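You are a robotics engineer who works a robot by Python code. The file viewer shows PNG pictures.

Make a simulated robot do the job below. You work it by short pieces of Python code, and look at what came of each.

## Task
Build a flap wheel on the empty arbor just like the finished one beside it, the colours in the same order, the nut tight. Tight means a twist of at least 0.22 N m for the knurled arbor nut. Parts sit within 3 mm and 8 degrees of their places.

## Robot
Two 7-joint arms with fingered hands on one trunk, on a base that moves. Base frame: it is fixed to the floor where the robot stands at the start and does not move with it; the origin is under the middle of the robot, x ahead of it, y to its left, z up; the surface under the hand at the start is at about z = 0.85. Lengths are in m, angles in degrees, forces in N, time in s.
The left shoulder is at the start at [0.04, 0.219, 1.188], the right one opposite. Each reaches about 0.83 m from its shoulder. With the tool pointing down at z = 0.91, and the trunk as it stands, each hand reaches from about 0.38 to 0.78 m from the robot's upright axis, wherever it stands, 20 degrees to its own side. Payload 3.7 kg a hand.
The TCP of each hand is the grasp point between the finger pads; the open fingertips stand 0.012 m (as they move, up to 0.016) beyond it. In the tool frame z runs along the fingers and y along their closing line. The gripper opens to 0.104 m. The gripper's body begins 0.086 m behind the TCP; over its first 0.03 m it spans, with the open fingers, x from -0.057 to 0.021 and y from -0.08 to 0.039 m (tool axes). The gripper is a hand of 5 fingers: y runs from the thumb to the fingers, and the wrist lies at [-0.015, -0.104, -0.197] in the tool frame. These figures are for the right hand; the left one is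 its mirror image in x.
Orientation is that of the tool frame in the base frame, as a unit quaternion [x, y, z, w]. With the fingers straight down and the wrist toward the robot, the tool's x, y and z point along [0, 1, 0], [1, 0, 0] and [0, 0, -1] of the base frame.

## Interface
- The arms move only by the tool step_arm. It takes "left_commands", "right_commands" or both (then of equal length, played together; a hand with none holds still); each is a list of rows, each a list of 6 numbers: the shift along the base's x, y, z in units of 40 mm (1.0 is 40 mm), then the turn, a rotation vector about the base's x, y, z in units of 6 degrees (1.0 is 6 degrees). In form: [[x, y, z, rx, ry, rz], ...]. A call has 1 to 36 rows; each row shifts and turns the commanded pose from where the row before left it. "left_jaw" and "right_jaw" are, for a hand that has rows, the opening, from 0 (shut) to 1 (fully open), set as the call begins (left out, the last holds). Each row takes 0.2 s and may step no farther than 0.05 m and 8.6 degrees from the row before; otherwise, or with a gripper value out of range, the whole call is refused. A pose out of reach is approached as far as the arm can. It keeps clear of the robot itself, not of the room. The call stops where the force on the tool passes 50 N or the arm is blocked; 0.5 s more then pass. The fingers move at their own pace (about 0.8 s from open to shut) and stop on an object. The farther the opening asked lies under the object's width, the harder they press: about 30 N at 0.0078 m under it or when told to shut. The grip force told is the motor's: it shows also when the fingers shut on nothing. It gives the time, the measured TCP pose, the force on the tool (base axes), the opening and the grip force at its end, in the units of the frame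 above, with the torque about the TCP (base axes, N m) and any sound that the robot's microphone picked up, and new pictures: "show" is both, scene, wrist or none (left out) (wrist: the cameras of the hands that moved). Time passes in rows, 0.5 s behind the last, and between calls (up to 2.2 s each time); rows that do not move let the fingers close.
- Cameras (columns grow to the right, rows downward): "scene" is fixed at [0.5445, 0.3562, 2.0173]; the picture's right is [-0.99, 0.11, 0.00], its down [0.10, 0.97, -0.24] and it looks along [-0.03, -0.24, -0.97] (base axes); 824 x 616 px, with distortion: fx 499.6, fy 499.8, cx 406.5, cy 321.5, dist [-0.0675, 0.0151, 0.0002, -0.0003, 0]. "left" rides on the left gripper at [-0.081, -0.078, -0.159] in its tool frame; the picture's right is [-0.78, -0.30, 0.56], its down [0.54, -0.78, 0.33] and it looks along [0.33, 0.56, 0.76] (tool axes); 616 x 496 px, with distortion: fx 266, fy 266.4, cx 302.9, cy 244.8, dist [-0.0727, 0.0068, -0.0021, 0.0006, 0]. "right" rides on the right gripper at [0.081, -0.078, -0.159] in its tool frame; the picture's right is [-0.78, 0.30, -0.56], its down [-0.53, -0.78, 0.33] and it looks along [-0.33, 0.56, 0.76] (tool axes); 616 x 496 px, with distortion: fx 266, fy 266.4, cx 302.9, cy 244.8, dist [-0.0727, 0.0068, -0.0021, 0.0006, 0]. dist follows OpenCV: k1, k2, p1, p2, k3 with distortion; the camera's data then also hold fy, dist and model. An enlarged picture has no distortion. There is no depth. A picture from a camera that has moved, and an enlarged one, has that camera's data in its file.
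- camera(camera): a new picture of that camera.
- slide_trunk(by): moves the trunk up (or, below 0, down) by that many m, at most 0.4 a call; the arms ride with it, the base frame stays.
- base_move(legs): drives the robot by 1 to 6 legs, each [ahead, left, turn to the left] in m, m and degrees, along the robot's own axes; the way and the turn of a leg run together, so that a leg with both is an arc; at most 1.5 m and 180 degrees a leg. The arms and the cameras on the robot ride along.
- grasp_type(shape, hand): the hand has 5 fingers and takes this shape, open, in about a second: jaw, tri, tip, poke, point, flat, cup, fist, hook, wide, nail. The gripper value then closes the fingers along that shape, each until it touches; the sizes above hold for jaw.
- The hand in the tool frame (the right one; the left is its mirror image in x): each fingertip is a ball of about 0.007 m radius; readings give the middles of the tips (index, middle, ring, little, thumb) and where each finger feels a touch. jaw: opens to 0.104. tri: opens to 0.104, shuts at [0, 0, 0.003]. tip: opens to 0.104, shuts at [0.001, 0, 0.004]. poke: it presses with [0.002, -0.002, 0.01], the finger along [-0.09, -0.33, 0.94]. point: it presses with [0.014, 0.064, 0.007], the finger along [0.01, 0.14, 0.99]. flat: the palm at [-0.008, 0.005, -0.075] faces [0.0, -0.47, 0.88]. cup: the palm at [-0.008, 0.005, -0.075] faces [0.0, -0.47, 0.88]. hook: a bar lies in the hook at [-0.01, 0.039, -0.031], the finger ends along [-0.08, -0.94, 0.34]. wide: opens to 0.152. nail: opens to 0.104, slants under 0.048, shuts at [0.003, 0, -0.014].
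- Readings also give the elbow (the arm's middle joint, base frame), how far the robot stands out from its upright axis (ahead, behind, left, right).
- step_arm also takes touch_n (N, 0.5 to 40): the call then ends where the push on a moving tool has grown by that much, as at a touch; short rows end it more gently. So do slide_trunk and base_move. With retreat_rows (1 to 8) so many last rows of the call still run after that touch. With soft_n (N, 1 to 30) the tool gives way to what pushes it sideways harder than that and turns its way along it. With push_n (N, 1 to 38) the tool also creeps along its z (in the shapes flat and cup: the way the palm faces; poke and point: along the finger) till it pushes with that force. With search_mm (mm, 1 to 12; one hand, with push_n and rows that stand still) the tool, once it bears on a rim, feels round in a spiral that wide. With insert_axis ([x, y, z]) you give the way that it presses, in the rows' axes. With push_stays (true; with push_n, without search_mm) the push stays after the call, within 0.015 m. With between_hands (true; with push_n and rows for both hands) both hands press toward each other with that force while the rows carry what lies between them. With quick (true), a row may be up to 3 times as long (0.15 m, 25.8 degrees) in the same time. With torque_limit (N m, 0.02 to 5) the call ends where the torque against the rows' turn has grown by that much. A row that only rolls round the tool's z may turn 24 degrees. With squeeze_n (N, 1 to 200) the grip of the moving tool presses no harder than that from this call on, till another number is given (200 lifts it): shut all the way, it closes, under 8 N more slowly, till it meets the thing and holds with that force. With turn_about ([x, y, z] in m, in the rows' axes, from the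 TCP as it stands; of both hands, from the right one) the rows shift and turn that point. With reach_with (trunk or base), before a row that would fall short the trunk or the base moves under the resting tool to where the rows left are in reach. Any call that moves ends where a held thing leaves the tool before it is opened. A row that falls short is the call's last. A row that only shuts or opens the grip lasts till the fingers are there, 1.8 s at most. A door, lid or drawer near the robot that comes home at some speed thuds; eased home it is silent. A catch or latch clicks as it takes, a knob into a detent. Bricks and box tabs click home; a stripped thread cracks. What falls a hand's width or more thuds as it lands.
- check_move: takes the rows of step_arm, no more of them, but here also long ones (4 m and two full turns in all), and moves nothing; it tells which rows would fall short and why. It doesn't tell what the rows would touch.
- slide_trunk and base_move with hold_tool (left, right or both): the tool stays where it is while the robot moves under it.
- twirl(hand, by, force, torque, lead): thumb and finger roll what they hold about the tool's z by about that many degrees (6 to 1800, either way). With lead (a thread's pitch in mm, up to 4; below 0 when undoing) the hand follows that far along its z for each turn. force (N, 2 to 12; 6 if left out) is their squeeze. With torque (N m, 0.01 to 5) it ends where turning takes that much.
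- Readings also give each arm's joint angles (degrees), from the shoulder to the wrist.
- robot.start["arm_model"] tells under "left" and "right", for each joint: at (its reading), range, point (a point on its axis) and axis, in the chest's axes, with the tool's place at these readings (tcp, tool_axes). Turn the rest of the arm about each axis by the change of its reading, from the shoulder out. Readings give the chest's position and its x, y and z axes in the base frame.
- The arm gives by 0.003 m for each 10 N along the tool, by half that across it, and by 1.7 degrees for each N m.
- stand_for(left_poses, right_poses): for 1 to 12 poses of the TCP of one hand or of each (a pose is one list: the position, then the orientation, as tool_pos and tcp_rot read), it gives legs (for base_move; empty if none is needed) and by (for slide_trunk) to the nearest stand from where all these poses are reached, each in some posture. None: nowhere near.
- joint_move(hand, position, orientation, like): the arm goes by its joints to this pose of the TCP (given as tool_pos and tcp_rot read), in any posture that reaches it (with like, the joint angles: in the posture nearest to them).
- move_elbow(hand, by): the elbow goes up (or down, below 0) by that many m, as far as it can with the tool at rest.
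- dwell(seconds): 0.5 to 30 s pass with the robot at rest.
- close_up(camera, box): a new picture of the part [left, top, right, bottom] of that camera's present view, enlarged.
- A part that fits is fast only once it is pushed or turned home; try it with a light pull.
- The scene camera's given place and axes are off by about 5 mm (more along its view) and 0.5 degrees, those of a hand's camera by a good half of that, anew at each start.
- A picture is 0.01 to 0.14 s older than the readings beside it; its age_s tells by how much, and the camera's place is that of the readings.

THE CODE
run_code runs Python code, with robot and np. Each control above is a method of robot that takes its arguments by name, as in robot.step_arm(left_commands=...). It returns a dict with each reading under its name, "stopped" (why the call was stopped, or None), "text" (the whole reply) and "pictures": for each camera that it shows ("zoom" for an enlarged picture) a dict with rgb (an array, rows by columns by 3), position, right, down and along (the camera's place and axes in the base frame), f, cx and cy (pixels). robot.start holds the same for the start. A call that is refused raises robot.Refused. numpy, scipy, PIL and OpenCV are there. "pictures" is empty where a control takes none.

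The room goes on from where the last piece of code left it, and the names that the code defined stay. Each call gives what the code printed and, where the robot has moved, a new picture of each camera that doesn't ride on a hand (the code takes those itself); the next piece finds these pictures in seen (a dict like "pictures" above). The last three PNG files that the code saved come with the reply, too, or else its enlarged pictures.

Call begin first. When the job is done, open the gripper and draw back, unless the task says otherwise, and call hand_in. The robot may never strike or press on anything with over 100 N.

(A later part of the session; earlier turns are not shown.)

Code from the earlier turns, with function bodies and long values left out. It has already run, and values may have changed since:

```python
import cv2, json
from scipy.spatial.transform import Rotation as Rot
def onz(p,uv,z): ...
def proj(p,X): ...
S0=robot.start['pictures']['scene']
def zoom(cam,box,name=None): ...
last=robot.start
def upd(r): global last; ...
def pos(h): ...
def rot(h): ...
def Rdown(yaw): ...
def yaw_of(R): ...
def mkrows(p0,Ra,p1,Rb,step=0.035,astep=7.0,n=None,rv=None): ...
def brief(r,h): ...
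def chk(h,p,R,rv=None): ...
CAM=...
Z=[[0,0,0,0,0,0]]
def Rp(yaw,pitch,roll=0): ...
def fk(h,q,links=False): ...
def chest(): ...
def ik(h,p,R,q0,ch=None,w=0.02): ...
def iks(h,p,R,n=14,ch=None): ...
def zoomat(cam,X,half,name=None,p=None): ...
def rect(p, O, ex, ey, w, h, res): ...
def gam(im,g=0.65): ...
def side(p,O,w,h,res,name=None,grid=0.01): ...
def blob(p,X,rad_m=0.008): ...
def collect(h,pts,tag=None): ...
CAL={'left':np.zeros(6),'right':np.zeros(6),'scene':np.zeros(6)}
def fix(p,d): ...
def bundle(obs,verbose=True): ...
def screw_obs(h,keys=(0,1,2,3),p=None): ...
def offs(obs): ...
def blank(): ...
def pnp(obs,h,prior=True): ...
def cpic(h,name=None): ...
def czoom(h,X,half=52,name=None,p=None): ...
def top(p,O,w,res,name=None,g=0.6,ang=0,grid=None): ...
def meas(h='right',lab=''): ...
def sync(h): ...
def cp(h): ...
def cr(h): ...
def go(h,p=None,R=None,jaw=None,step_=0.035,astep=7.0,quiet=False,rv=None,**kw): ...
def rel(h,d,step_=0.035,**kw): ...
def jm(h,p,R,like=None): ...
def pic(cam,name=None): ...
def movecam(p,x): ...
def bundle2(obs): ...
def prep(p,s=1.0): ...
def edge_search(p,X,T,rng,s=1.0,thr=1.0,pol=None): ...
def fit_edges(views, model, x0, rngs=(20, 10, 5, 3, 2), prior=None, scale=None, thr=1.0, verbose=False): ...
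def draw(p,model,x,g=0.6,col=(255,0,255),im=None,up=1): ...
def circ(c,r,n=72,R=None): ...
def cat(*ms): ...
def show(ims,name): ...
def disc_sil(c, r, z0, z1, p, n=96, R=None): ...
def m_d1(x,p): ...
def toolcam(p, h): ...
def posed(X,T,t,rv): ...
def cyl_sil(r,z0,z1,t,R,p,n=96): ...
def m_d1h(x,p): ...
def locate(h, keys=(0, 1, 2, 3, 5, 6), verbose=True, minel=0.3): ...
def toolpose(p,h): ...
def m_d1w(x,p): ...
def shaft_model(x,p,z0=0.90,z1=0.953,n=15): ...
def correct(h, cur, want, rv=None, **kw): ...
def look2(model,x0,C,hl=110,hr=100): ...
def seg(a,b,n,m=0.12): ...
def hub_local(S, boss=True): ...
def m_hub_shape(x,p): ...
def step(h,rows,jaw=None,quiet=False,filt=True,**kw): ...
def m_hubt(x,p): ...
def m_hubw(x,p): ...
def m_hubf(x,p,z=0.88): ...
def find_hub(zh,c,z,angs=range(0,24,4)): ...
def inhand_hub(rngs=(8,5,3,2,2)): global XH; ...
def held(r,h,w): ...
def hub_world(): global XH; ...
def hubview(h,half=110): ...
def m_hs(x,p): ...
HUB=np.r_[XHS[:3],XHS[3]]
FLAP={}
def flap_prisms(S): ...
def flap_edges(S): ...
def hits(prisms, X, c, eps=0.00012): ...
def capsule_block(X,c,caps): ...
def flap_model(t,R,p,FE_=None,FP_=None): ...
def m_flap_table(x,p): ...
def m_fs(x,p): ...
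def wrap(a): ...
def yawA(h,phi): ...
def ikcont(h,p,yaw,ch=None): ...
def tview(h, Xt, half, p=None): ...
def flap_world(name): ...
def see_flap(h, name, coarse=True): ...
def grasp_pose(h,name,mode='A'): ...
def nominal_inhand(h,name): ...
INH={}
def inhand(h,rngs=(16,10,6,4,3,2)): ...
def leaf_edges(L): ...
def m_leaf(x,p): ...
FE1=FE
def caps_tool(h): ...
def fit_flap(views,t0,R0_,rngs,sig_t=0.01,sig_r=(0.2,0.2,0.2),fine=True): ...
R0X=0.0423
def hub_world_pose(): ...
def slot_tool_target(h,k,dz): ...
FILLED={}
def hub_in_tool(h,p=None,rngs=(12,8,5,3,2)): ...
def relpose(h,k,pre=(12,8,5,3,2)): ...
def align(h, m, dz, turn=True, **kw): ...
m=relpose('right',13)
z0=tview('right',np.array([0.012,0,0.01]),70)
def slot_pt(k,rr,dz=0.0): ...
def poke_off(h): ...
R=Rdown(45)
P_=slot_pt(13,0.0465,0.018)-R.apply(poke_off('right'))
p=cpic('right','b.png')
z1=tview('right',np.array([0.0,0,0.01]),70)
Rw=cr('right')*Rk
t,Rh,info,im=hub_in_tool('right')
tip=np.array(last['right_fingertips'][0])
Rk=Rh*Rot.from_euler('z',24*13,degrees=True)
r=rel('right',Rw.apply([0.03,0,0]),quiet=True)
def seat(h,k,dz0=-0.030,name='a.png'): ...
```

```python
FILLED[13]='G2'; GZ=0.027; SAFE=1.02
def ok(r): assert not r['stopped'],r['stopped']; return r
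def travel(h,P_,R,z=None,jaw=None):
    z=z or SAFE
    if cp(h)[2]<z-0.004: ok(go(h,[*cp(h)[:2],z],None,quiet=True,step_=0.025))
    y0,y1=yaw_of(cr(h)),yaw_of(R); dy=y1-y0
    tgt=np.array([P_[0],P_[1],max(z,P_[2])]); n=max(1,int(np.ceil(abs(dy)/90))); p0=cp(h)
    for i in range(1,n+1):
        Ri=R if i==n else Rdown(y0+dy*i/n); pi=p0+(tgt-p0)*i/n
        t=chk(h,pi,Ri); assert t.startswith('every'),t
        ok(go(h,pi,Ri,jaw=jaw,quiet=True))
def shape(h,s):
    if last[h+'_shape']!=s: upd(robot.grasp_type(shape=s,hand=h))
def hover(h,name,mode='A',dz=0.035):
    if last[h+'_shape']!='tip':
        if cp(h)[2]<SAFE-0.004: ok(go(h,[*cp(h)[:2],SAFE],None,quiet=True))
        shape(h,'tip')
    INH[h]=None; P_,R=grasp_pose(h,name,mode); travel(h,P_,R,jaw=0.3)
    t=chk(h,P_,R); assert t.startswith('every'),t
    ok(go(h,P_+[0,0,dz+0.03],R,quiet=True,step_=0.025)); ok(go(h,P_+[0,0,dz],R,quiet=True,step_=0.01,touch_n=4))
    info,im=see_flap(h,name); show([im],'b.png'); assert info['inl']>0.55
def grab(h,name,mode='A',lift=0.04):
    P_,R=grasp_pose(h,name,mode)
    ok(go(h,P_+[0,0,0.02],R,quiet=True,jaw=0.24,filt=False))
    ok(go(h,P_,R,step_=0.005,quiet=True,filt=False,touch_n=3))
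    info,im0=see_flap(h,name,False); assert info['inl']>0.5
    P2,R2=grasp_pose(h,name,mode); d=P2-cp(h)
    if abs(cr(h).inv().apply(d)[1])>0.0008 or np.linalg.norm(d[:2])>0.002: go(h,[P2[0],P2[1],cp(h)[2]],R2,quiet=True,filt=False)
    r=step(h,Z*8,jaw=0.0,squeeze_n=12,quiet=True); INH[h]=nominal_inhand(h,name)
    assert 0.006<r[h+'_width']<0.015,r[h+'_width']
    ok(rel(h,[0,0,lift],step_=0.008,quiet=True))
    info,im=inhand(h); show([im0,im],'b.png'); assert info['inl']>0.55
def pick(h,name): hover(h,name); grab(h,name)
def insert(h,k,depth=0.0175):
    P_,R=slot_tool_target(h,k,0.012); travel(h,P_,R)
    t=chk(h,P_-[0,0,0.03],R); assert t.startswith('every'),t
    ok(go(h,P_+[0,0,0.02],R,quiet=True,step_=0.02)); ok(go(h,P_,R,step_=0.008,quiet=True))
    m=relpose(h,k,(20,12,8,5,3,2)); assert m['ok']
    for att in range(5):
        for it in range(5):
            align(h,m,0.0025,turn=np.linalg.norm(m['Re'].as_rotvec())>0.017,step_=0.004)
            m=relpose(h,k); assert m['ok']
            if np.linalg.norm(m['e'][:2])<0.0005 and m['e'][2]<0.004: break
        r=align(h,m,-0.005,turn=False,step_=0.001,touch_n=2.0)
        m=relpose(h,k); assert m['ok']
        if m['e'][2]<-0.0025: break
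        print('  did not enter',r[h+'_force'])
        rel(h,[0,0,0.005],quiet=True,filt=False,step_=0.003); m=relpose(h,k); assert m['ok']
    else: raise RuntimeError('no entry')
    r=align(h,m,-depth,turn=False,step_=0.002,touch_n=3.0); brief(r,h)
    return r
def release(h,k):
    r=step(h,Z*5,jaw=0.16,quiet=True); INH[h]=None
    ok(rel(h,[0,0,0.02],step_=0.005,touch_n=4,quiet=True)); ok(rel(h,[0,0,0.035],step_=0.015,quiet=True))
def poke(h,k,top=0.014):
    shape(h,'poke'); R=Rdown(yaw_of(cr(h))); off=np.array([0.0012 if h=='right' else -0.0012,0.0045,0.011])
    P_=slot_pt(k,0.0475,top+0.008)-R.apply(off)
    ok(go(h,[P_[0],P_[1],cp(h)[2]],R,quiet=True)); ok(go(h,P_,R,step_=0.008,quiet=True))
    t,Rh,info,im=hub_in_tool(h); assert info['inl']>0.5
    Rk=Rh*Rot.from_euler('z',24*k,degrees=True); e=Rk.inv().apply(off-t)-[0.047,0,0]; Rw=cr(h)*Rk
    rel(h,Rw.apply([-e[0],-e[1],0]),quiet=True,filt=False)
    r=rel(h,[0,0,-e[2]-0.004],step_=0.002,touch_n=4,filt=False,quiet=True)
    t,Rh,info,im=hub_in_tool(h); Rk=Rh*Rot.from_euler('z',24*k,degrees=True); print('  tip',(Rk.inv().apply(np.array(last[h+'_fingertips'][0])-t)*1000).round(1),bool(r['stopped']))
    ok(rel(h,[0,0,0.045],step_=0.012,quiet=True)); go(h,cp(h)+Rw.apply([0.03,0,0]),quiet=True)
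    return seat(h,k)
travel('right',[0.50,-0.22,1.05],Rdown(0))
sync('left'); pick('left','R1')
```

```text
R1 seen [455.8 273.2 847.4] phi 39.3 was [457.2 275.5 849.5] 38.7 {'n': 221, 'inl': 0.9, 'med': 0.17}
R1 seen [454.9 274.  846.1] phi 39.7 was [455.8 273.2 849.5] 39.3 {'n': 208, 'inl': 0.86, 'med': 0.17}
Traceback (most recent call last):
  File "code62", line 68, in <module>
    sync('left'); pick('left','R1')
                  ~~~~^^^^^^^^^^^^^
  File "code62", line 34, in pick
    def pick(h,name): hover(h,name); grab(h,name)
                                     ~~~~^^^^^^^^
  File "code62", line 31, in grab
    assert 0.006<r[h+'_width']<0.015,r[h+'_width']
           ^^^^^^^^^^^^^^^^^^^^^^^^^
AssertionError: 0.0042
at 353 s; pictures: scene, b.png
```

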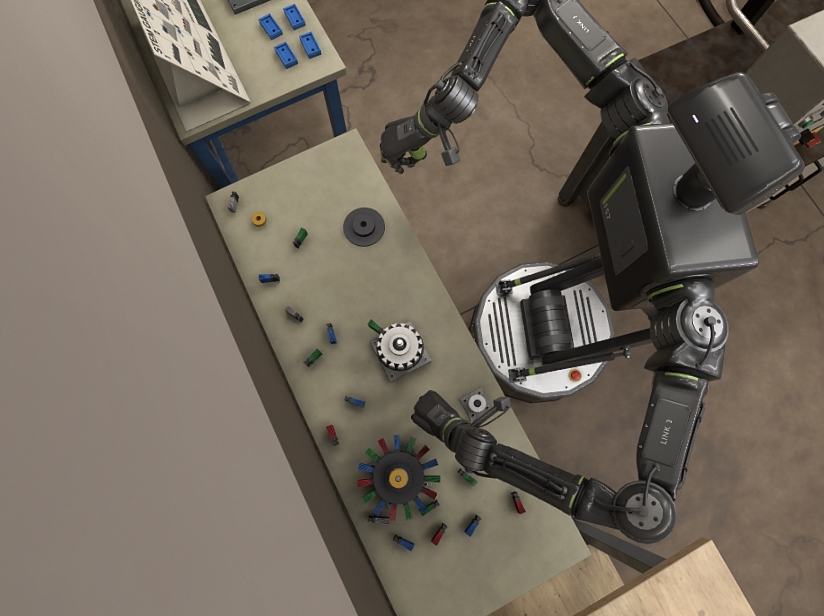

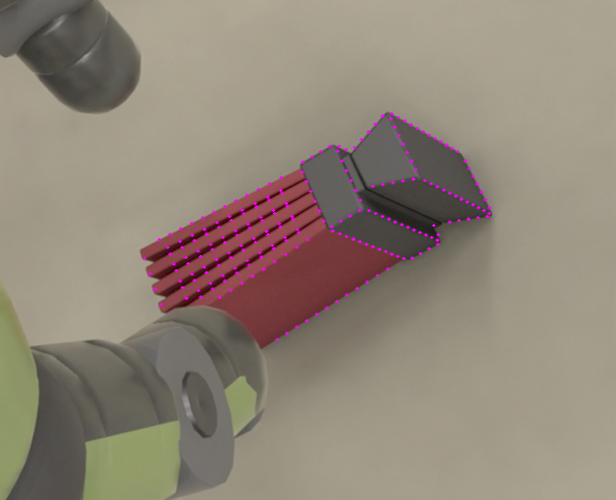

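```python
print(cp('left'),pos('left'),last['left_fingertips'],last.get('left_touch'),last['left_finger_force'],last['left_force'])
info,im=inhand('left'); show([im],'a.png')
```

```text
[0.4741 0.29   0.8765] [0.4747 0.2901 0.8768] [[-0.0018, 0.0082, 0.0041], [0.0089, -0.0021, -0.0592], [0.0257, -0.0049, -0.0646], [0.0366, -0.0042, -0.0708], [-0.0004, -0.0125, 0.0032]] [[-0.0029, 0.0041, 0.0041], None, None, None, [0.0001, -0.0074, 0.003]] 12.0 [-0.6, -0.8, 0.6]
in hand: tcp at [26.06 -0.35 29.25] turn [ 2.1  0.5 -6.5] {'n': 168, 'inl': 0.82, 'med': 0.23}
at 353 s; pictures: a.png
```

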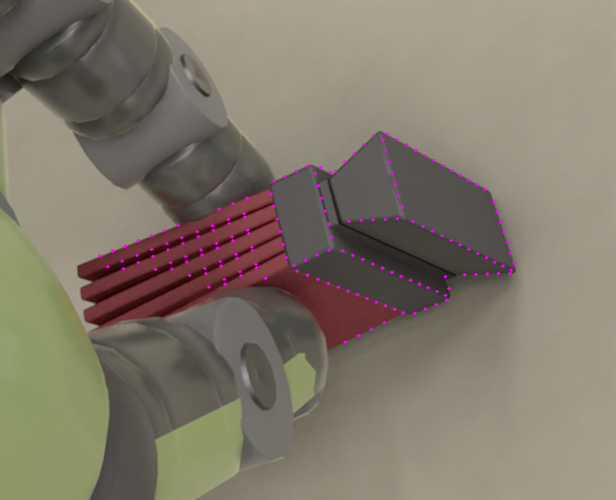

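```python
x_,p_=locate('left'); pw_=movecam(p_,x_); tp,tR=toolpose(pw_,'left'); t,R=INH['left']
print('tool by camera',tp*1000,'read',pos('left')*1000,'flap root',(tp+tR.apply(t))*1000,'flap mid bottom',(tp+tR.apply(t+R.apply([0.02,0,0])))*1000, (tR*R).as_euler('zyx',degrees=True))
z=tview('left',np.array([0,0,0.01]),52); im=gam(z['rgb']).copy()
for f,rr in ((last['left_fingertips'][0],0.007),(last['left_fingertips'][4],0.008)):
    u=proj(z,f); d=np.dot(np.array(f)-z['position'],z['along']); cv2.circle(im,tuple(int(v) for v in u),int(rr*z['f']/d),(255,255,0),1)
z=tview('right',np.array([0,0,0.01]),52); im2=gam(z['rgb']).copy()
for f,rr in ((last['right_fingertips'][0],0.007),):
    u=proj(z,f); d=np.dot(np.array(f)-z['position'],z['along']); cv2.circle(im2,tuple(int(v) for v in u),int(rr*z['f']/d),(255,255,0),1)
show([im,im2],'a.png')
```

```text
locate left [1, 2, 3, 5, 6] [-0.53 -0.01  0.12] [-0.11 -0.02  0.06]
tool by camera [473.0598 290.0474 877.7995] read [474.7 290.1 876.8] flap root [450.1172 276.8081 848.9371] flap mid bottom [466.8926 287.6944 848.6644] [32.948   1.7621  1.2815]
at 353 s; pictures: a.png
```

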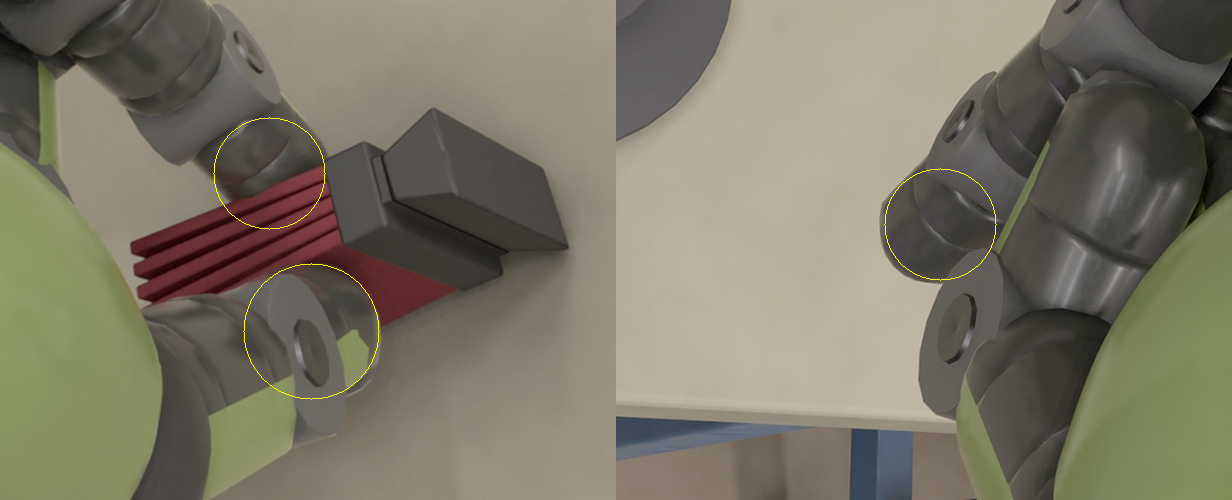

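```python
ZSEEN={}
_see=see_flap
def see_flap(h,name,coarse=True):
    t,R=flap_world(name); Ri=cr(h).inv(); tt=Ri.apply(t-cp(h)); Rt=Ri*R
    z=tview(h,tt+Rt.apply([0.022,0,0.015]),56); best=None
    starts=[(0,0)]+([(0.004,0),(-0.004,0),(0,0.004),(0,-0.004)] if coarse else [])
    for dx,dy in starts:
        def pose(x): return Ri.apply(np.array([x[0],x[1],t[2]])-cp(h)),Ri*Rot.from_euler('z',x[2])
        z.pop('_vk',None)
        x,info=fit_edges([z],lambda x,p:flap_model(*pose(x),p,FE1),[t[0]+dx,t[1]+dy,FLAP[name][3]],rngs=(28,18,12,8,5,3) if coarse else (14,8,5,3),scale=[0.001,0.001,0.03])
        t2,R2,info,ims=fit_flap([z],*pose(x),(6,4,3,2),0.003,(0.004,0.004,0.1))
        if best is None or info['inl']>best[2]['inl']: best=(t2,R2,info,ims)
        if info['inl']>0.72: break
    t2,R2,info,ims=best; tw=cp(h)+cr(h).apply(t2); ex=(cr(h)*R2).apply([1,0,0]); ph=np.arctan2(ex[1],ex[0])
    print(name,'seen',(tw*1000).round(1),'phi %.1f'%np.degrees(ph),'was',(t*1000).round(1),'%.1f'%np.degrees(FLAP[name][3]),info)
    if info['inl']>0.55: FLAP[name]=np.r_[tw[:2],np.clip(tw[2],0.846,0.852),ph]
    return info,ims[0]
def flap_world(name): f=FLAP[name]; return np.array(f[:3]),Rot.from_euler('z',f[3])
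def grab(h,name,mode='A',lift=0.04):
    P_,R=grasp_pose(h,name,mode)
    ok(go(h,P_+[0,0,0.02],R,quiet=True,jaw=0.24,filt=False))
    ok(go(h,P_,R,step_=0.005,quiet=True,filt=False,touch_n=3))
    info,im0=see_flap(h,name,False); assert info['inl']>0.5
    P2,R2=grasp_pose(h,name,mode); d=P2-cp(h)
    if abs(cr(h).inv().apply(d)[1])>0.0008 or np.linalg.norm(d)>0.0012: go(h,P2,R2,quiet=True,filt=False)
    r=step(h,Z*8,jaw=0.0,squeeze_n=12,quiet=True); INH[h]=nominal_inhand(h,name)
    ft=np.array(r[h+'_fingertips']); gap=ft[0,1]-ft[4,1]; assert 0.0175<gap<0.026,gap
    ok(rel(h,[0,0,lift],step_=0.008,quiet=True))
    info,im=inhand(h,(24,16,10,6,4,3,2)); show([im0,im],'b.png'); assert info['inl']>0.55
GZ=0.0265
ok(rel('left',[0,0,0.04],step_=0.008)); info,im=inhand('left'); assert info['inl']>0.55
insert('left',0)
```

```text
t=354.5 left pos [0.4732 0.2894 0.9186] yaw -50.6 z [ 0.  0. -1.] F [0.4, 0.0, -0.2] M [-0.01, 0.01, 0.02] w 0.0021 ff 11.6 stop: None
in hand: tcp at [26.06 -0.4  30.  ] turn [ 3.2 -0.3 -0.3] {'n': 161, 'inl': 0.8, 'med': 0.25}
Traceback (most recent call last):
  File "code65", line 33, in <module>
    insert('left',0)
    ~~~~~~^^^^^^^^^^
  File "code62", line 36, in insert
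    P_,R=slot_tool_target(h,k,0.012); travel(h,P_,R)
                                      ~~~~~~^^^^^^^^
  File "code62", line 12, in travel
    ok(go(h,pi,Ri,jaw=jaw,quiet=True))
    ~~^^^^^^^^^^^^^^^^^^^^^^^^^^^^^^^^
  File "code62", line 3, in ok
    def ok(r): assert not r['stopped'],r['stopped']; return r
                      ^^^^^^^^^^^^^^^^
AssertionError: stopped in row 1 (left hand): the held thing left the tool; the commanded pose is now the measured one
at 357 s; pictures: scene, 1137_zoom.png
```

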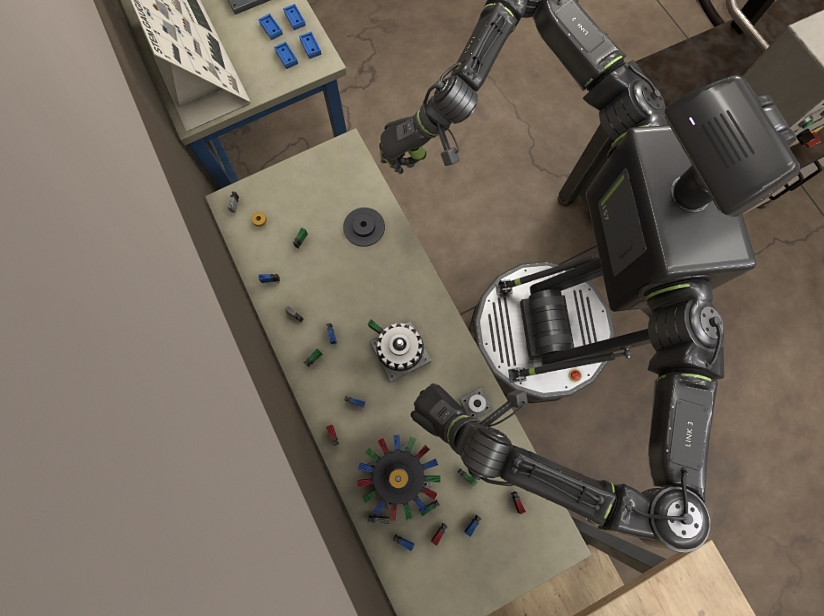

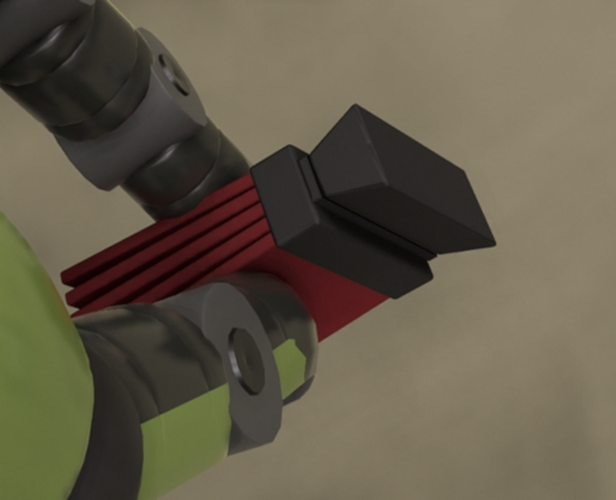

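```python
print(last['text'][-900:])
INH['left']=None
r=step('left',Z*4,jaw=0.4)
pic('left','a.png'); zoom('left',[330,220,540,390],'b.png');
```

```text
275]
right_tool_pos: [0.4987, -0.2194, 1.0497]
right_tcp_rot: [0.709, 0.705, -0.003, 0.001]
right_force: [0.1, -0.1, 0.8]
right_moment: [-0.02, -0.01, -0.01]
right_width: 0.0001
right_finger_force: 0.0
right_shape: poke
right_fingertips: [[0.0024, 0.0002, 0.0029], [-0.0092, -0.0033, -0.0468], [-0.0256, -0.0072, -0.0553], [-0.0382, -0.0084, -0.0626], [0.0066, -0.0031, -0.0411]]
right_joint angles: [114.7, 55.6, -108.6, 115.9, 69.9, -68.1, 65.5]
right_elbow: [0.2212, -0.473, 1.2643]
left joints allow a turn about the tool's z of: [150.0, -190.0]
trunk travel left (down, up): [-0.426, 0.046]
robot x, y, heading: [0.0008, 0.0016, 0.1]
stands out: [0.541, 0.326, 0.583, 0.54]
chest position: [0.0026, 0.0003, 1.1891]
chest axes: [[1.0, 0.0, -0.0016], [0.0, 1.0, -0.0008], [0.0016, 0.0008, 1.0]]
stopped in row 1 (left hand): the held thing left the tool; the commanded pose is now the measured one
t=358.6 left pos [0.4749 0.2922 1.0225] yaw -50.5 z [-0.003 -0.003 -1.   ] F [0.1, 0.2, -0.6] M [0.0, -0.01, 0.01] w 0.042 ff 0.1 stop: None
at 359 s; pictures: scene, a.png, b.png
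```

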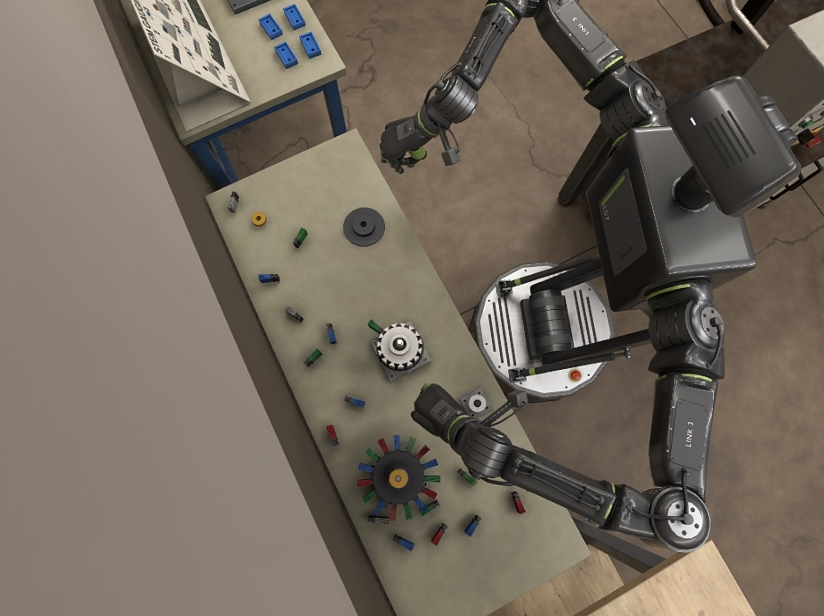

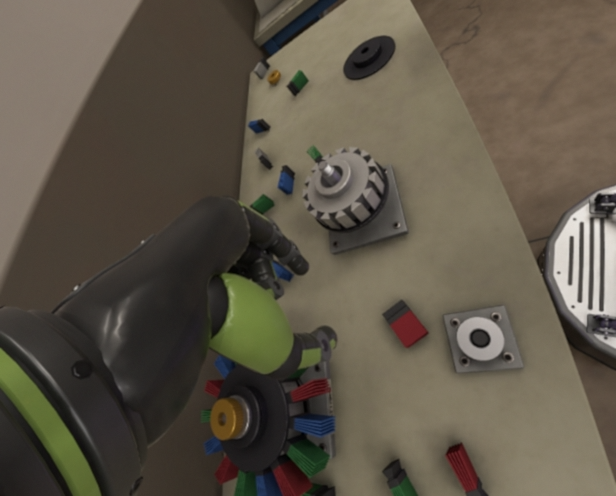

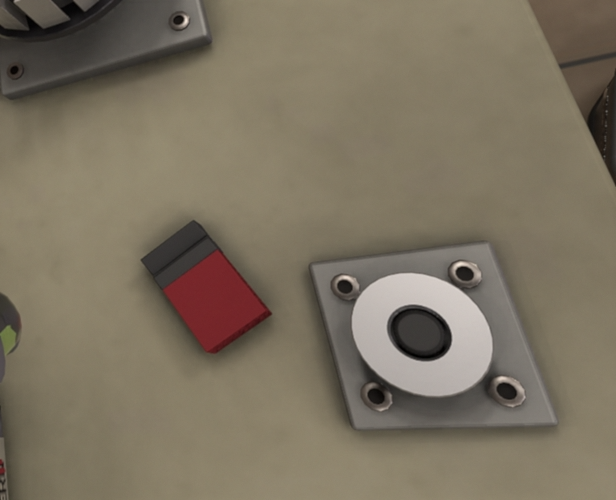

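```python
zq=zoom('left',[330,220,540,390]); zq=fix(zq,CAL['left'])
A,B=onz(zq,(168,243),0.861),onz(zq,(238,330),0.863); print(A,B,np.linalg.norm(B-A))
ph=np.arctan2(*(B-A)[1::-1]); print(np.degrees(ph))
def lying_pose(x):
    R=Rot.from_euler('z',x[2])*Rot.from_euler('y',-np.arctan((0.00675-0.0055)/0.0449))*Rot.from_euler('x',90,degrees=True)
    return np.array([x[0],x[1],0.849+0.0055])-R.apply([0,0,0.015]),R
x_,p_=locate('left'); zf=movecam(czoom('left',(A+B)/2,52,None,p_),x_)
M=lambda x,p: flap_model(*lying_pose(x),p,FE1)
LY,info=fit_edges([zf],M,[A[0],A[1],ph],rngs=(20,12,8,5,3,2),scale=[0.001,0.001,0.03]); print(LY[:2],np.degrees(LY[2]),info); show([draw(zf,M,LY)],'a.png')
def Rt(yaw,tilt): return Rdown(yaw)*Rot.from_euler('y',tilt,degrees=True)
EN=np.array([0.934,0.357,0]); ET=np.array([-0.357,0.934,0])
print(onz(S0,[(356,129),(591,557),(440,282)],0.849)@EN)
for tilt in (60,75):
  for lat in (-0.2,-0.12,-0.04):
    P_=EN*0.445+ET*lat+[0,0,0.865]; R=Rt(-69,tilt)
    q=np.array(last['left_joint angles'])
    for tt in np.linspace(0,tilt,5): q,e,m=ik('left',P_,Rt(-69,tt),q)
    c,A_=chest(); print(tilt,P_.round(3),'cam',(P_+R.apply(CAM['left'][0])).round(3),'wrist',(P_+R.apply([0.015,-0.104,-0.197])).round(3),q.round(0),round(e,2),round(m),'elbow',(A_@fk('left',q,True)[2][3]+c).round(2))
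```

```text
[0.4676 0.2738 0.861 ] [0.434  0.3011 0.863 ] 0.04334634439695
140.98707524190024
locate left [2, 3, 5, 6] [-0.99  0.02 -0.23] [-0.02 -0.04 -0.01]
[0.468  0.2727] 139.5590381321753 {'n': 154, 'inl': 0.72, 'med': 0.46}
[0.3846 0.3854 0.3868]
60 [ 0.487 -0.028  0.865] cam [ 0.293 -0.019  0.874] wrist [0.297 0.011 0.976] [ 27.  14. -65. 108. -21. -63. -14.] 0.0 36 elbow [0.19 0.28 0.92]
60 [0.458 0.047 0.865] cam [0.264 0.056 0.874] wrist [0.269 0.085 0.976] [ 15.  24. -54. 120. -19. -58. -22.] 0.0 24 elbow [0.13 0.33 0.91]
60 [0.43  0.122 0.865] cam [0.236 0.13  0.874] wrist [0.24  0.16  0.976] [  7.  39. -49. 130. -17. -52. -18.] 0.0 14 elbow [0.09 0.41 0.94]
75 [ 0.487 -0.028  0.865] cam [ 0.296 -0.018  0.828] wrist [0.276 0.002 0.93 ] [ 21.  13. -66. 103. -44. -56. -11.] 0.0 36 elbow [0.16 0.27 0.9 ]
75 [0.458 0.047 0.865] cam [0.268 0.057 0.828] wrist [0.247 0.077 0.93 ] [ 10.  24. -57. 116. -44. -49. -15.] 0.0 28 elbow [0.1  0.33 0.9 ]
75 [0.43  0.122 0.865] cam [0.239 0.132 0.828] wrist [0.219 0.152 0.93 ] [  3.  39. -53. 124. -46. -46.  -7.] 0.0 20 elbow [0.07 0.4  0.93]
at 359 s; pictures: a.png
```

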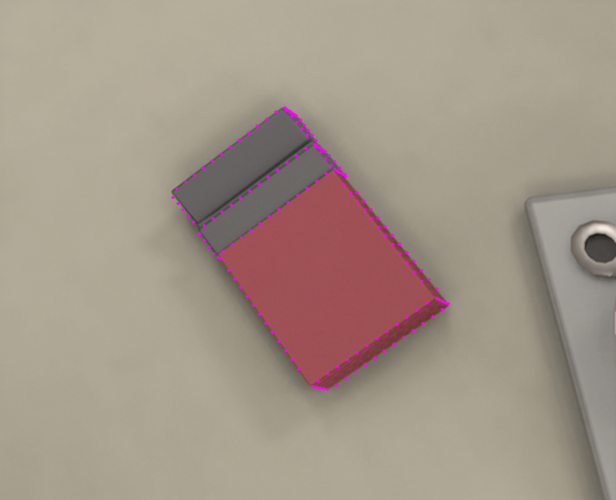

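```python
shape('left','nail')
ax=np.array([np.cos(LY[2]),np.sin(LY[2]),0]); MID=np.array([LY[0],LY[1],0.849])+ax*0.0225
R=Rdown(np.degrees(LY[2])-180)
go('left',MID+[0,0,0.10],R,jaw=0.55,quiet=True)
r=go('left',MID+[0,0,0.025],R,step_=0.015); print(r['left_fingertips'])
def see_lying(h):
    Ri=cr(h).inv(); z=tview(h,Ri.apply(MID+[0,0,0.006]-cp(h)),60)
    def pose(x): t,R=lying_pose(x); return Ri.apply(t-cp(h)),Ri*R
    x,info=fit_edges([z],lambda x,p:flap_model(*pose(x),p,FE1),LY,rngs=(20,12,8,5,3),scale=[0.001,0.001,0.03])
    t,R,info,ims=fit_flap([z],*pose(x),(5,3,2),0.002,(0.01,0.1,0.01),fine=False)
    print('flap middle in tool',(t+R.apply([0.0225,0,0.015]))*1000,info); return t,R,ims[0]
t,Rf,im=see_lying('left'); show([im],'a.png')
```

```text
t=362.7 left pos [0.4509 0.2892 0.8731] yaw -40.3 z [-0.001  0.006 -1.   ] F [0.9, 0.5, -0.2] M [0.02, 0.01, 0.0] w 0.0573 ff 0.0 stop: None
[[-0.0004, 0.0355, -0.0073], [0.0097, -0.004, -0.0477], [0.0242, -0.0077, -0.0549], [0.0363, -0.0077, -0.0619], [-0.0003, -0.0374, -0.0076]]
flap middle in tool [-0.5751  2.1123 18.2742] {'n': 152, 'inl': 0.8, 'med': 0.29}
at 363 s; pictures: scene, a.png
```

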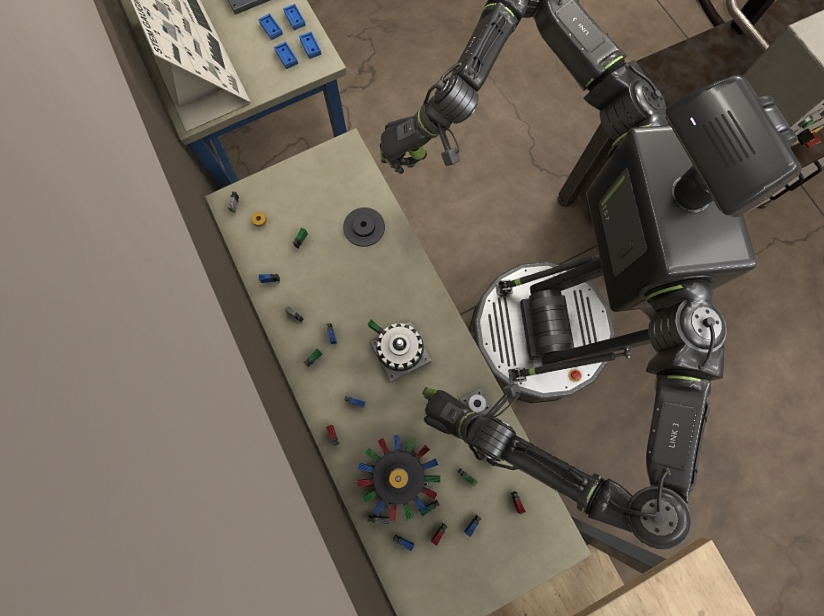

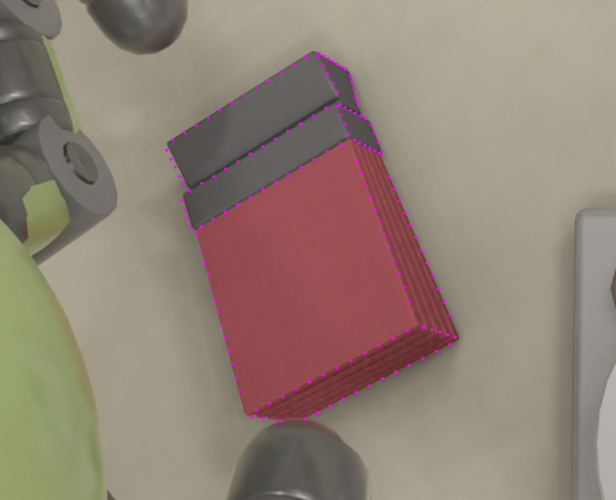

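```python
rel('left',cr('left').apply([-0.0002,0.0028,0]),quiet=True,filt=False)
r=step('left',Z*3,jaw=0.50); print(r['left_fingertips'])
r=rel('left',[0,0,-0.034],step_=0.002,touch_n=2.5,filt=False)
r=step('left',Z*6,push_n=3); print(r['left_fingertips'],r.get('left_touch'))
r=step('left',Z*12,jaw=0.0,squeeze_n=6,push_n=3); print(r['left_fingertips'],r.get('left_touch'))
t,Rf,im=see_lying('left'); show([im],'a.png')
```

```text
t=364.4 left pos [0.4544 0.2861 0.8749] yaw -40.3 z [ 0.     0.004 -1.   ] F [0.4, 0.2, 0.3] M [0.0, 0.01, 0.0] w 0.0511 ff 0.1 stop: None
[[0.0004, 0.0332, -0.0109], [0.0097, -0.004, -0.0477], [0.0242, -0.0077, -0.0549], [0.0368, -0.0087, -0.0619], [0.0002, -0.0326, -0.0118]]
t=368.2 left pos [0.4529 0.2862 0.8479] yaw -40.3 z [ 0.001  0.003 -1.   ] F [0.2, 0.8, 1.4] M [-0.02, 0.03, 0.02] w 0.0517 ff 0.0 stop: stopped in row 16 (left hand): the force on the tool changed by as much as was asked; the commanded pose now lies on the row's line, as far along as the tool got
t=369.8 left pos [0.4529 0.2859 0.8475] yaw -40.3 z [ 0.003  0.003 -1.   ] F [-0.3, 0.7, 3.3] M [-0.01, -0.02, -0.02] w 0.0522 ff 0.1 stop: None
[[0.0004, 0.0332, -0.0109], [0.0097, -0.004, -0.0477], [0.0242, -0.0077, -0.0549], [0.0368, -0.0087, -0.0619], [-0.0005, -0.0344, -0.0121]] [[-0.0037, 0.0316, -0.0032], None, None, None, [0.0038, -0.0291, -0.003]]
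t=372.4 left pos [0.4535 0.2869 0.8438] yaw -40.3 z [ 0.001  0.003 -1.   ] F [-0.4, 1.1, 3.3] M [0.01, 0.01, 0.0] w 0.0413 ff 5.9 stop: None
[[-0.0021, 0.0275, -0.0143], [0.0091, -0.0022, -0.0589], [0.0245, -0.0031, -0.0644], [0.0371, -0.0059, -0.0713], [-0.001, -0.0293, -0.0148]] [[-0.0024, 0.0233, -0.013], None, None, None, [0.0006, -0.0229, -0.0126]]
flap middle in tool [ -0.3603   0.3499 -11.5588] {'n': 128, 'inl': 0.84, 'med': 0.27}
at 372 s; pictures: scene, a.png
```

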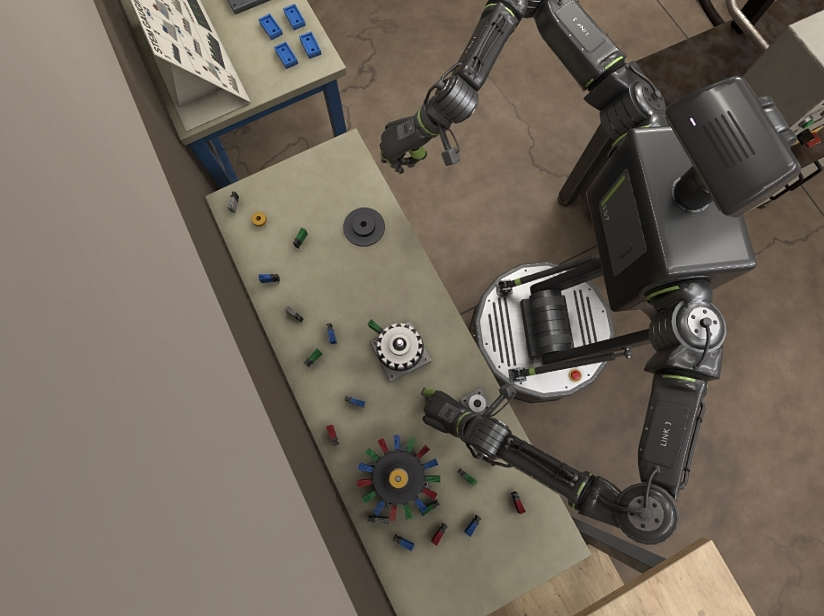

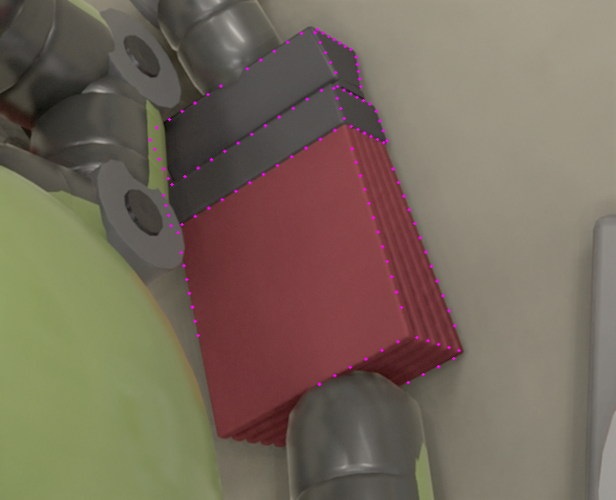

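```python
INH['left']=(t,Rf)
def inh_any(h,rngs=(10,6,4,3,2),half=60):
    t,R=INH[h]; z=tview(h,t+R.apply([0.0225,0,0.015]),half)
    t,R,info,ims=fit_flap([z],t,R,rngs,0.004,(0.15,0.15,0.15),fine=False)
    print('middle',((t+R.apply([0.0225,0,0.015]))*1000).round(2),'flap z in tool',R.apply([0,0,1]).round(3),'x',R.apply([1,0,0]).round(3),info)
    if info['inl']>0.5: INH[h]=(t,R)
    show([ims[0]],'a.png'); return info
r=ok(rel('left',[0,0,0.016],step_=0.006)); inh_any('left')
upd(robot.dwell(seconds=4)); inh_any('left'); print(last['left_touch'],last['left_width'])
SET=np.array([0.445,0.085,0.864])
rows=mkrows(cp('left'),cr('left'),[0.425,0.19,0.875],Rt(-69,25),0.1,15)+mkrows(np.array([0.425,0.19,0.875]),Rt(-69,25),SET+[0,0,0.012],Rt(-69,40),0.1,15)+mkrows(SET+[0,0,0.012],Rt(-69,40),SET,Rt(-69,80),0.1,15)
print(robot.check_move(left_commands=rows)['text'])
```

```text
t=373.3 left pos [0.4544 0.2871 0.8585] yaw -40.3 z [ 0.002  0.005 -1.   ] F [-0.5, -0.2, 0.3] M [0.02, -0.01, 0.02] w 0.0413 ff 5.7 stop: None
middle [ -0.11   0.58 -10.85] flap z in tool [ 1.     0.015 -0.02 ] x [ 0.015 -1.    -0.008] {'n': 125, 'inl': 0.82, 'med': 0.36}
middle [ -0.39   0.62 -10.76] flap z in tool [ 1.     0.003 -0.012] x [ 0.003 -1.    -0.008] {'n': 121, 'inl': 0.83, 'med': 0.31}
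[[-0.0014, 0.024, -0.0132], None, None, None, [-0.0012, -0.0216, -0.014]] 0.041
every row is in reach
left fingertips at the last pose, as now bent (base frame): [[0.44, 0.054, 0.863], [0.39, 0.066, 0.881], [0.387, 0.066, 0.898], [0.383, 0.067, 0.911], [0.42, 0.105, 0.863]]
at 377 s; pictures: scene, a.png
```

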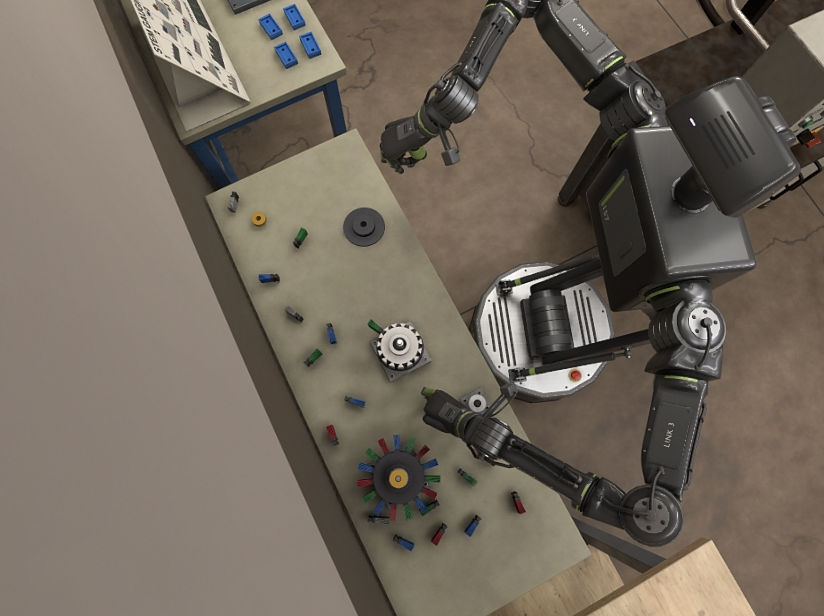

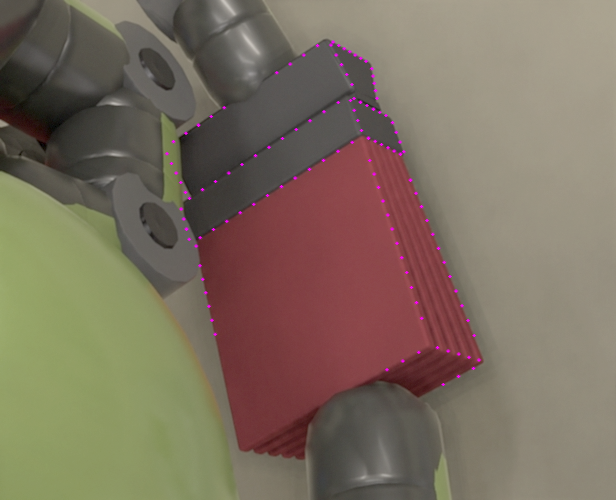

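```python
r=ok(go('left',[0.45,0.265,0.872],Rt(-50,5),step_=0.01,astep=4,quiet=True))
r=ok(go('left',[0.425,0.19,0.874],Rt(-69,22),step_=0.01,astep=4,touch_n=5)); inh_any('left')
r=ok(go('left',SET+[0,0,0.010],Rt(-69,35),step_=0.01,astep=4,touch_n=5)); inh_any('left')
r=ok(go('left',SET+[0,0,0.010],Rt(-69,78),astep=3,touch_n=5)); inh_any('left'); print(last['left_elbow'])
pic('left','b.png');
```

```text
t=381.9 left pos [0.4241 0.1898 0.874 ] yaw -68.7 z [ 0.349  0.132 -0.928] F [0.5, -0.6, -0.3] M [-0.02, -0.02, -0.01] w 0.041 ff 5.5 stop: None
middle [ -0.37   0.68 -10.66] flap z in tool [ 1.     0.006 -0.009] x [ 0.006 -1.     0.003] {'n': 121, 'inl': 0.82, 'med': 0.39}
t=386.8 left pos [0.4437 0.0852 0.8726] yaw -68.7 z [ 0.528  0.208 -0.823] F [-0.3, -0.2, -0.1] M [0.02, -0.02, -0.02] w 0.041 ff 6.1 stop: None
middle [ -0.44   0.61 -10.76] flap z in tool [ 1.     0.002 -0.005] x [ 0.002 -1.     0.   ] {'n': 122, 'inl': 0.79, 'med': 0.4}
t=390.2 left pos [0.444  0.0845 0.8736] yaw -69.1 z [ 0.914  0.349 -0.207] F [-0.2, -0.8, 0.2] M [0.02, -0.01, 0.0] w 0.0404 ff 6.0 stop: None
middle [ -0.08   0.67 -10.41] flap z in tool [ 0.999  0.002 -0.038] x [ 0.001 -1.    -0.03 ] {'n': 125, 'inl': 0.62, 'med': 0.45}
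[0.2722, 0.3823, 1.0434]
at 390 s; pictures: scene, a.png, b.png
```

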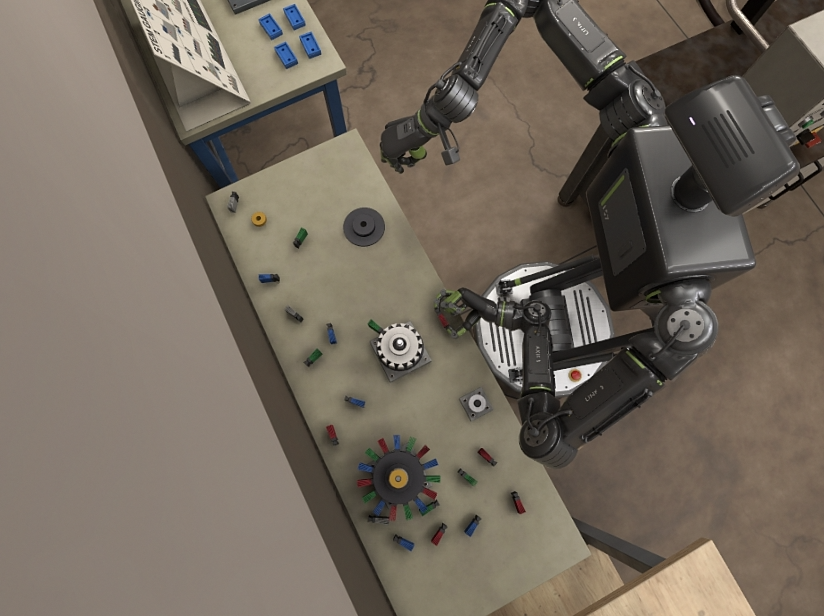

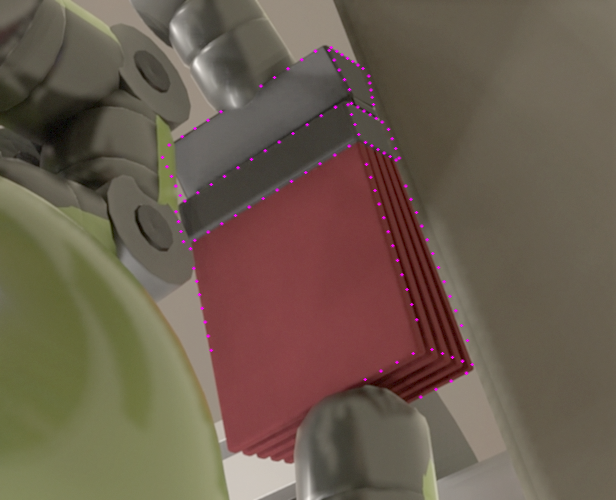

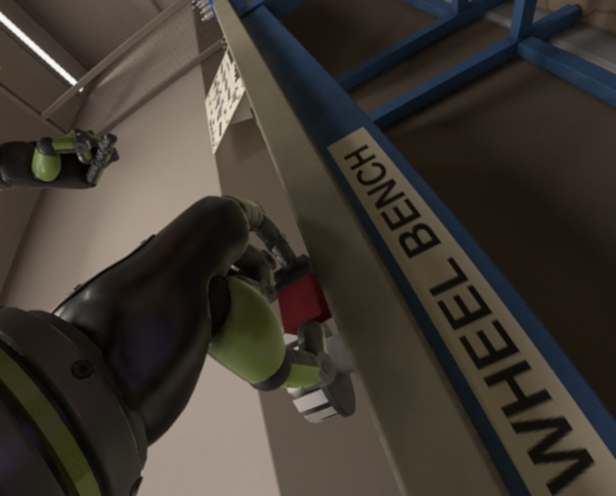

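```python
r=ok(go('left',None,Rt(-69,85),astep=3,touch_n=4))
r=rel('left',[0,0,-0.012],step_=0.001,touch_n=1.8,filt=False); print(r.get('left_touch'))
zoom('scene',[400,280,500,355],'a.png');
```

```text
t=391.2 left pos [0.444  0.0852 0.873 ] yaw -69.1 z [ 0.93   0.357 -0.085] F [0.1, 0.1, -1.3] M [0.03, -0.02, -0.01] w 0.0403 ff 6.0 stop: None
t=393.9 left pos [0.4437 0.0851 0.8644] yaw -69.1 z [ 0.931  0.355 -0.086] F [-0.1, -0.9, 1.1] M [0.0, 0.09, 0.03] w 0.0407 ff 5.7 stop: stopped in row 11 (left hand): the force on the tool changed by as much as was asked; the commanded pose now lies on the row's line, as far along as the tool got
[[-0.0009, 0.023, -0.0141], None, None, None, [-0.0025, -0.0225, -0.0135]]
at 394 s; pictures: scene, a.png
```

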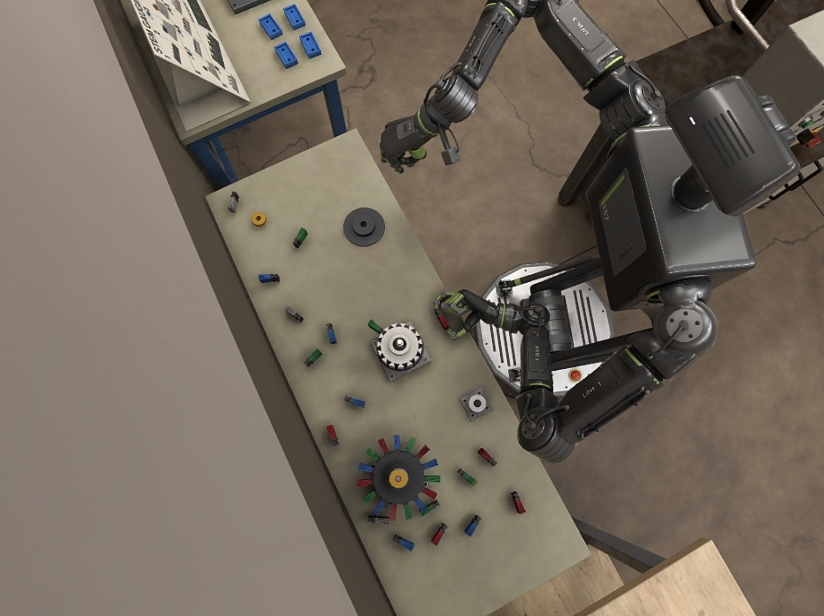

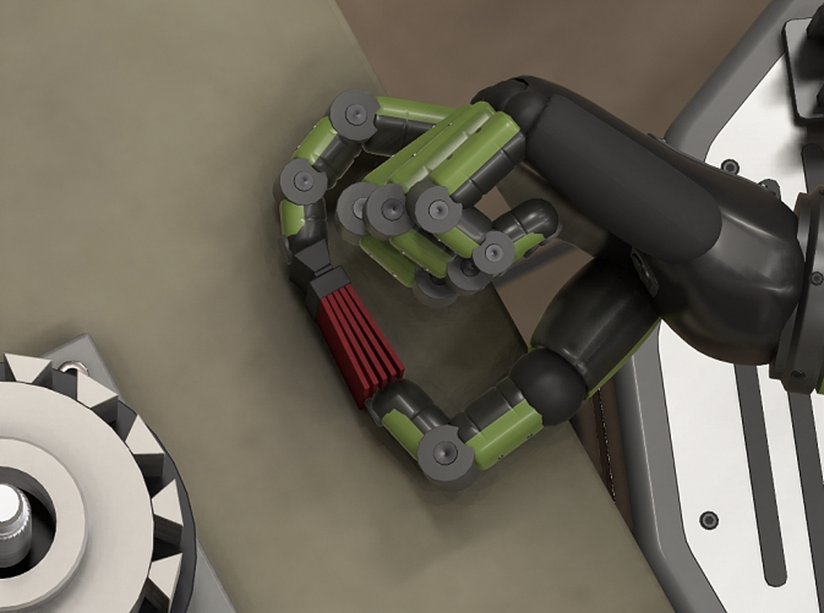

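```python
t,Rf=INH['left']; tw=cp('left')+cr('left').apply(t); ex=(cr('left')*Rf).apply([1,0,0]); 
FLAP['R1']=np.r_[tw[:2],0.849,np.arctan2(ex[1],ex[0])]; print(FLAP['R1'])
r=step('left',Z*6,jaw=0.53); INH['left']=None
ok(rel('left',[0,0,0.05],step_=0.006,quiet=True))
ok(go('left',cp('left')+[0,0,0.07],Rt(-69,40),quiet=True))
ok(go('left',[0.43,0.13,1.02],Rdown(-50)))
zoom('scene',[400,280,500,355],'a.png')
hover('left','R1')
```

```text
[0.4431 0.0597 0.849  1.9669]
t=395.9 left pos [0.4437 0.0851 0.8642] yaw -69.1 z [ 0.931  0.355 -0.086] F [-0.4, -0.2, 0.2] M [0.02, 0.04, -0.02] w 0.0553 ff 0.0 stop: None
t=402.4 left pos [0.4287 0.1282 1.0198] yaw -50.1 z [-0.002 -0.001 -1.   ] F [0.1, -0.7, -0.4] M [0.01, 0.02, 0.01] w 0.0553 ff 0.1 stop: None
R1 seen [441.7  60.8 848.1] phi 111.6 was [443.1  59.7 849. ] 112.7 {'n': 213, 'inl': 0.86, 'med': 0.18}
at 410 s; pictures: scene, a.png, b.png
```

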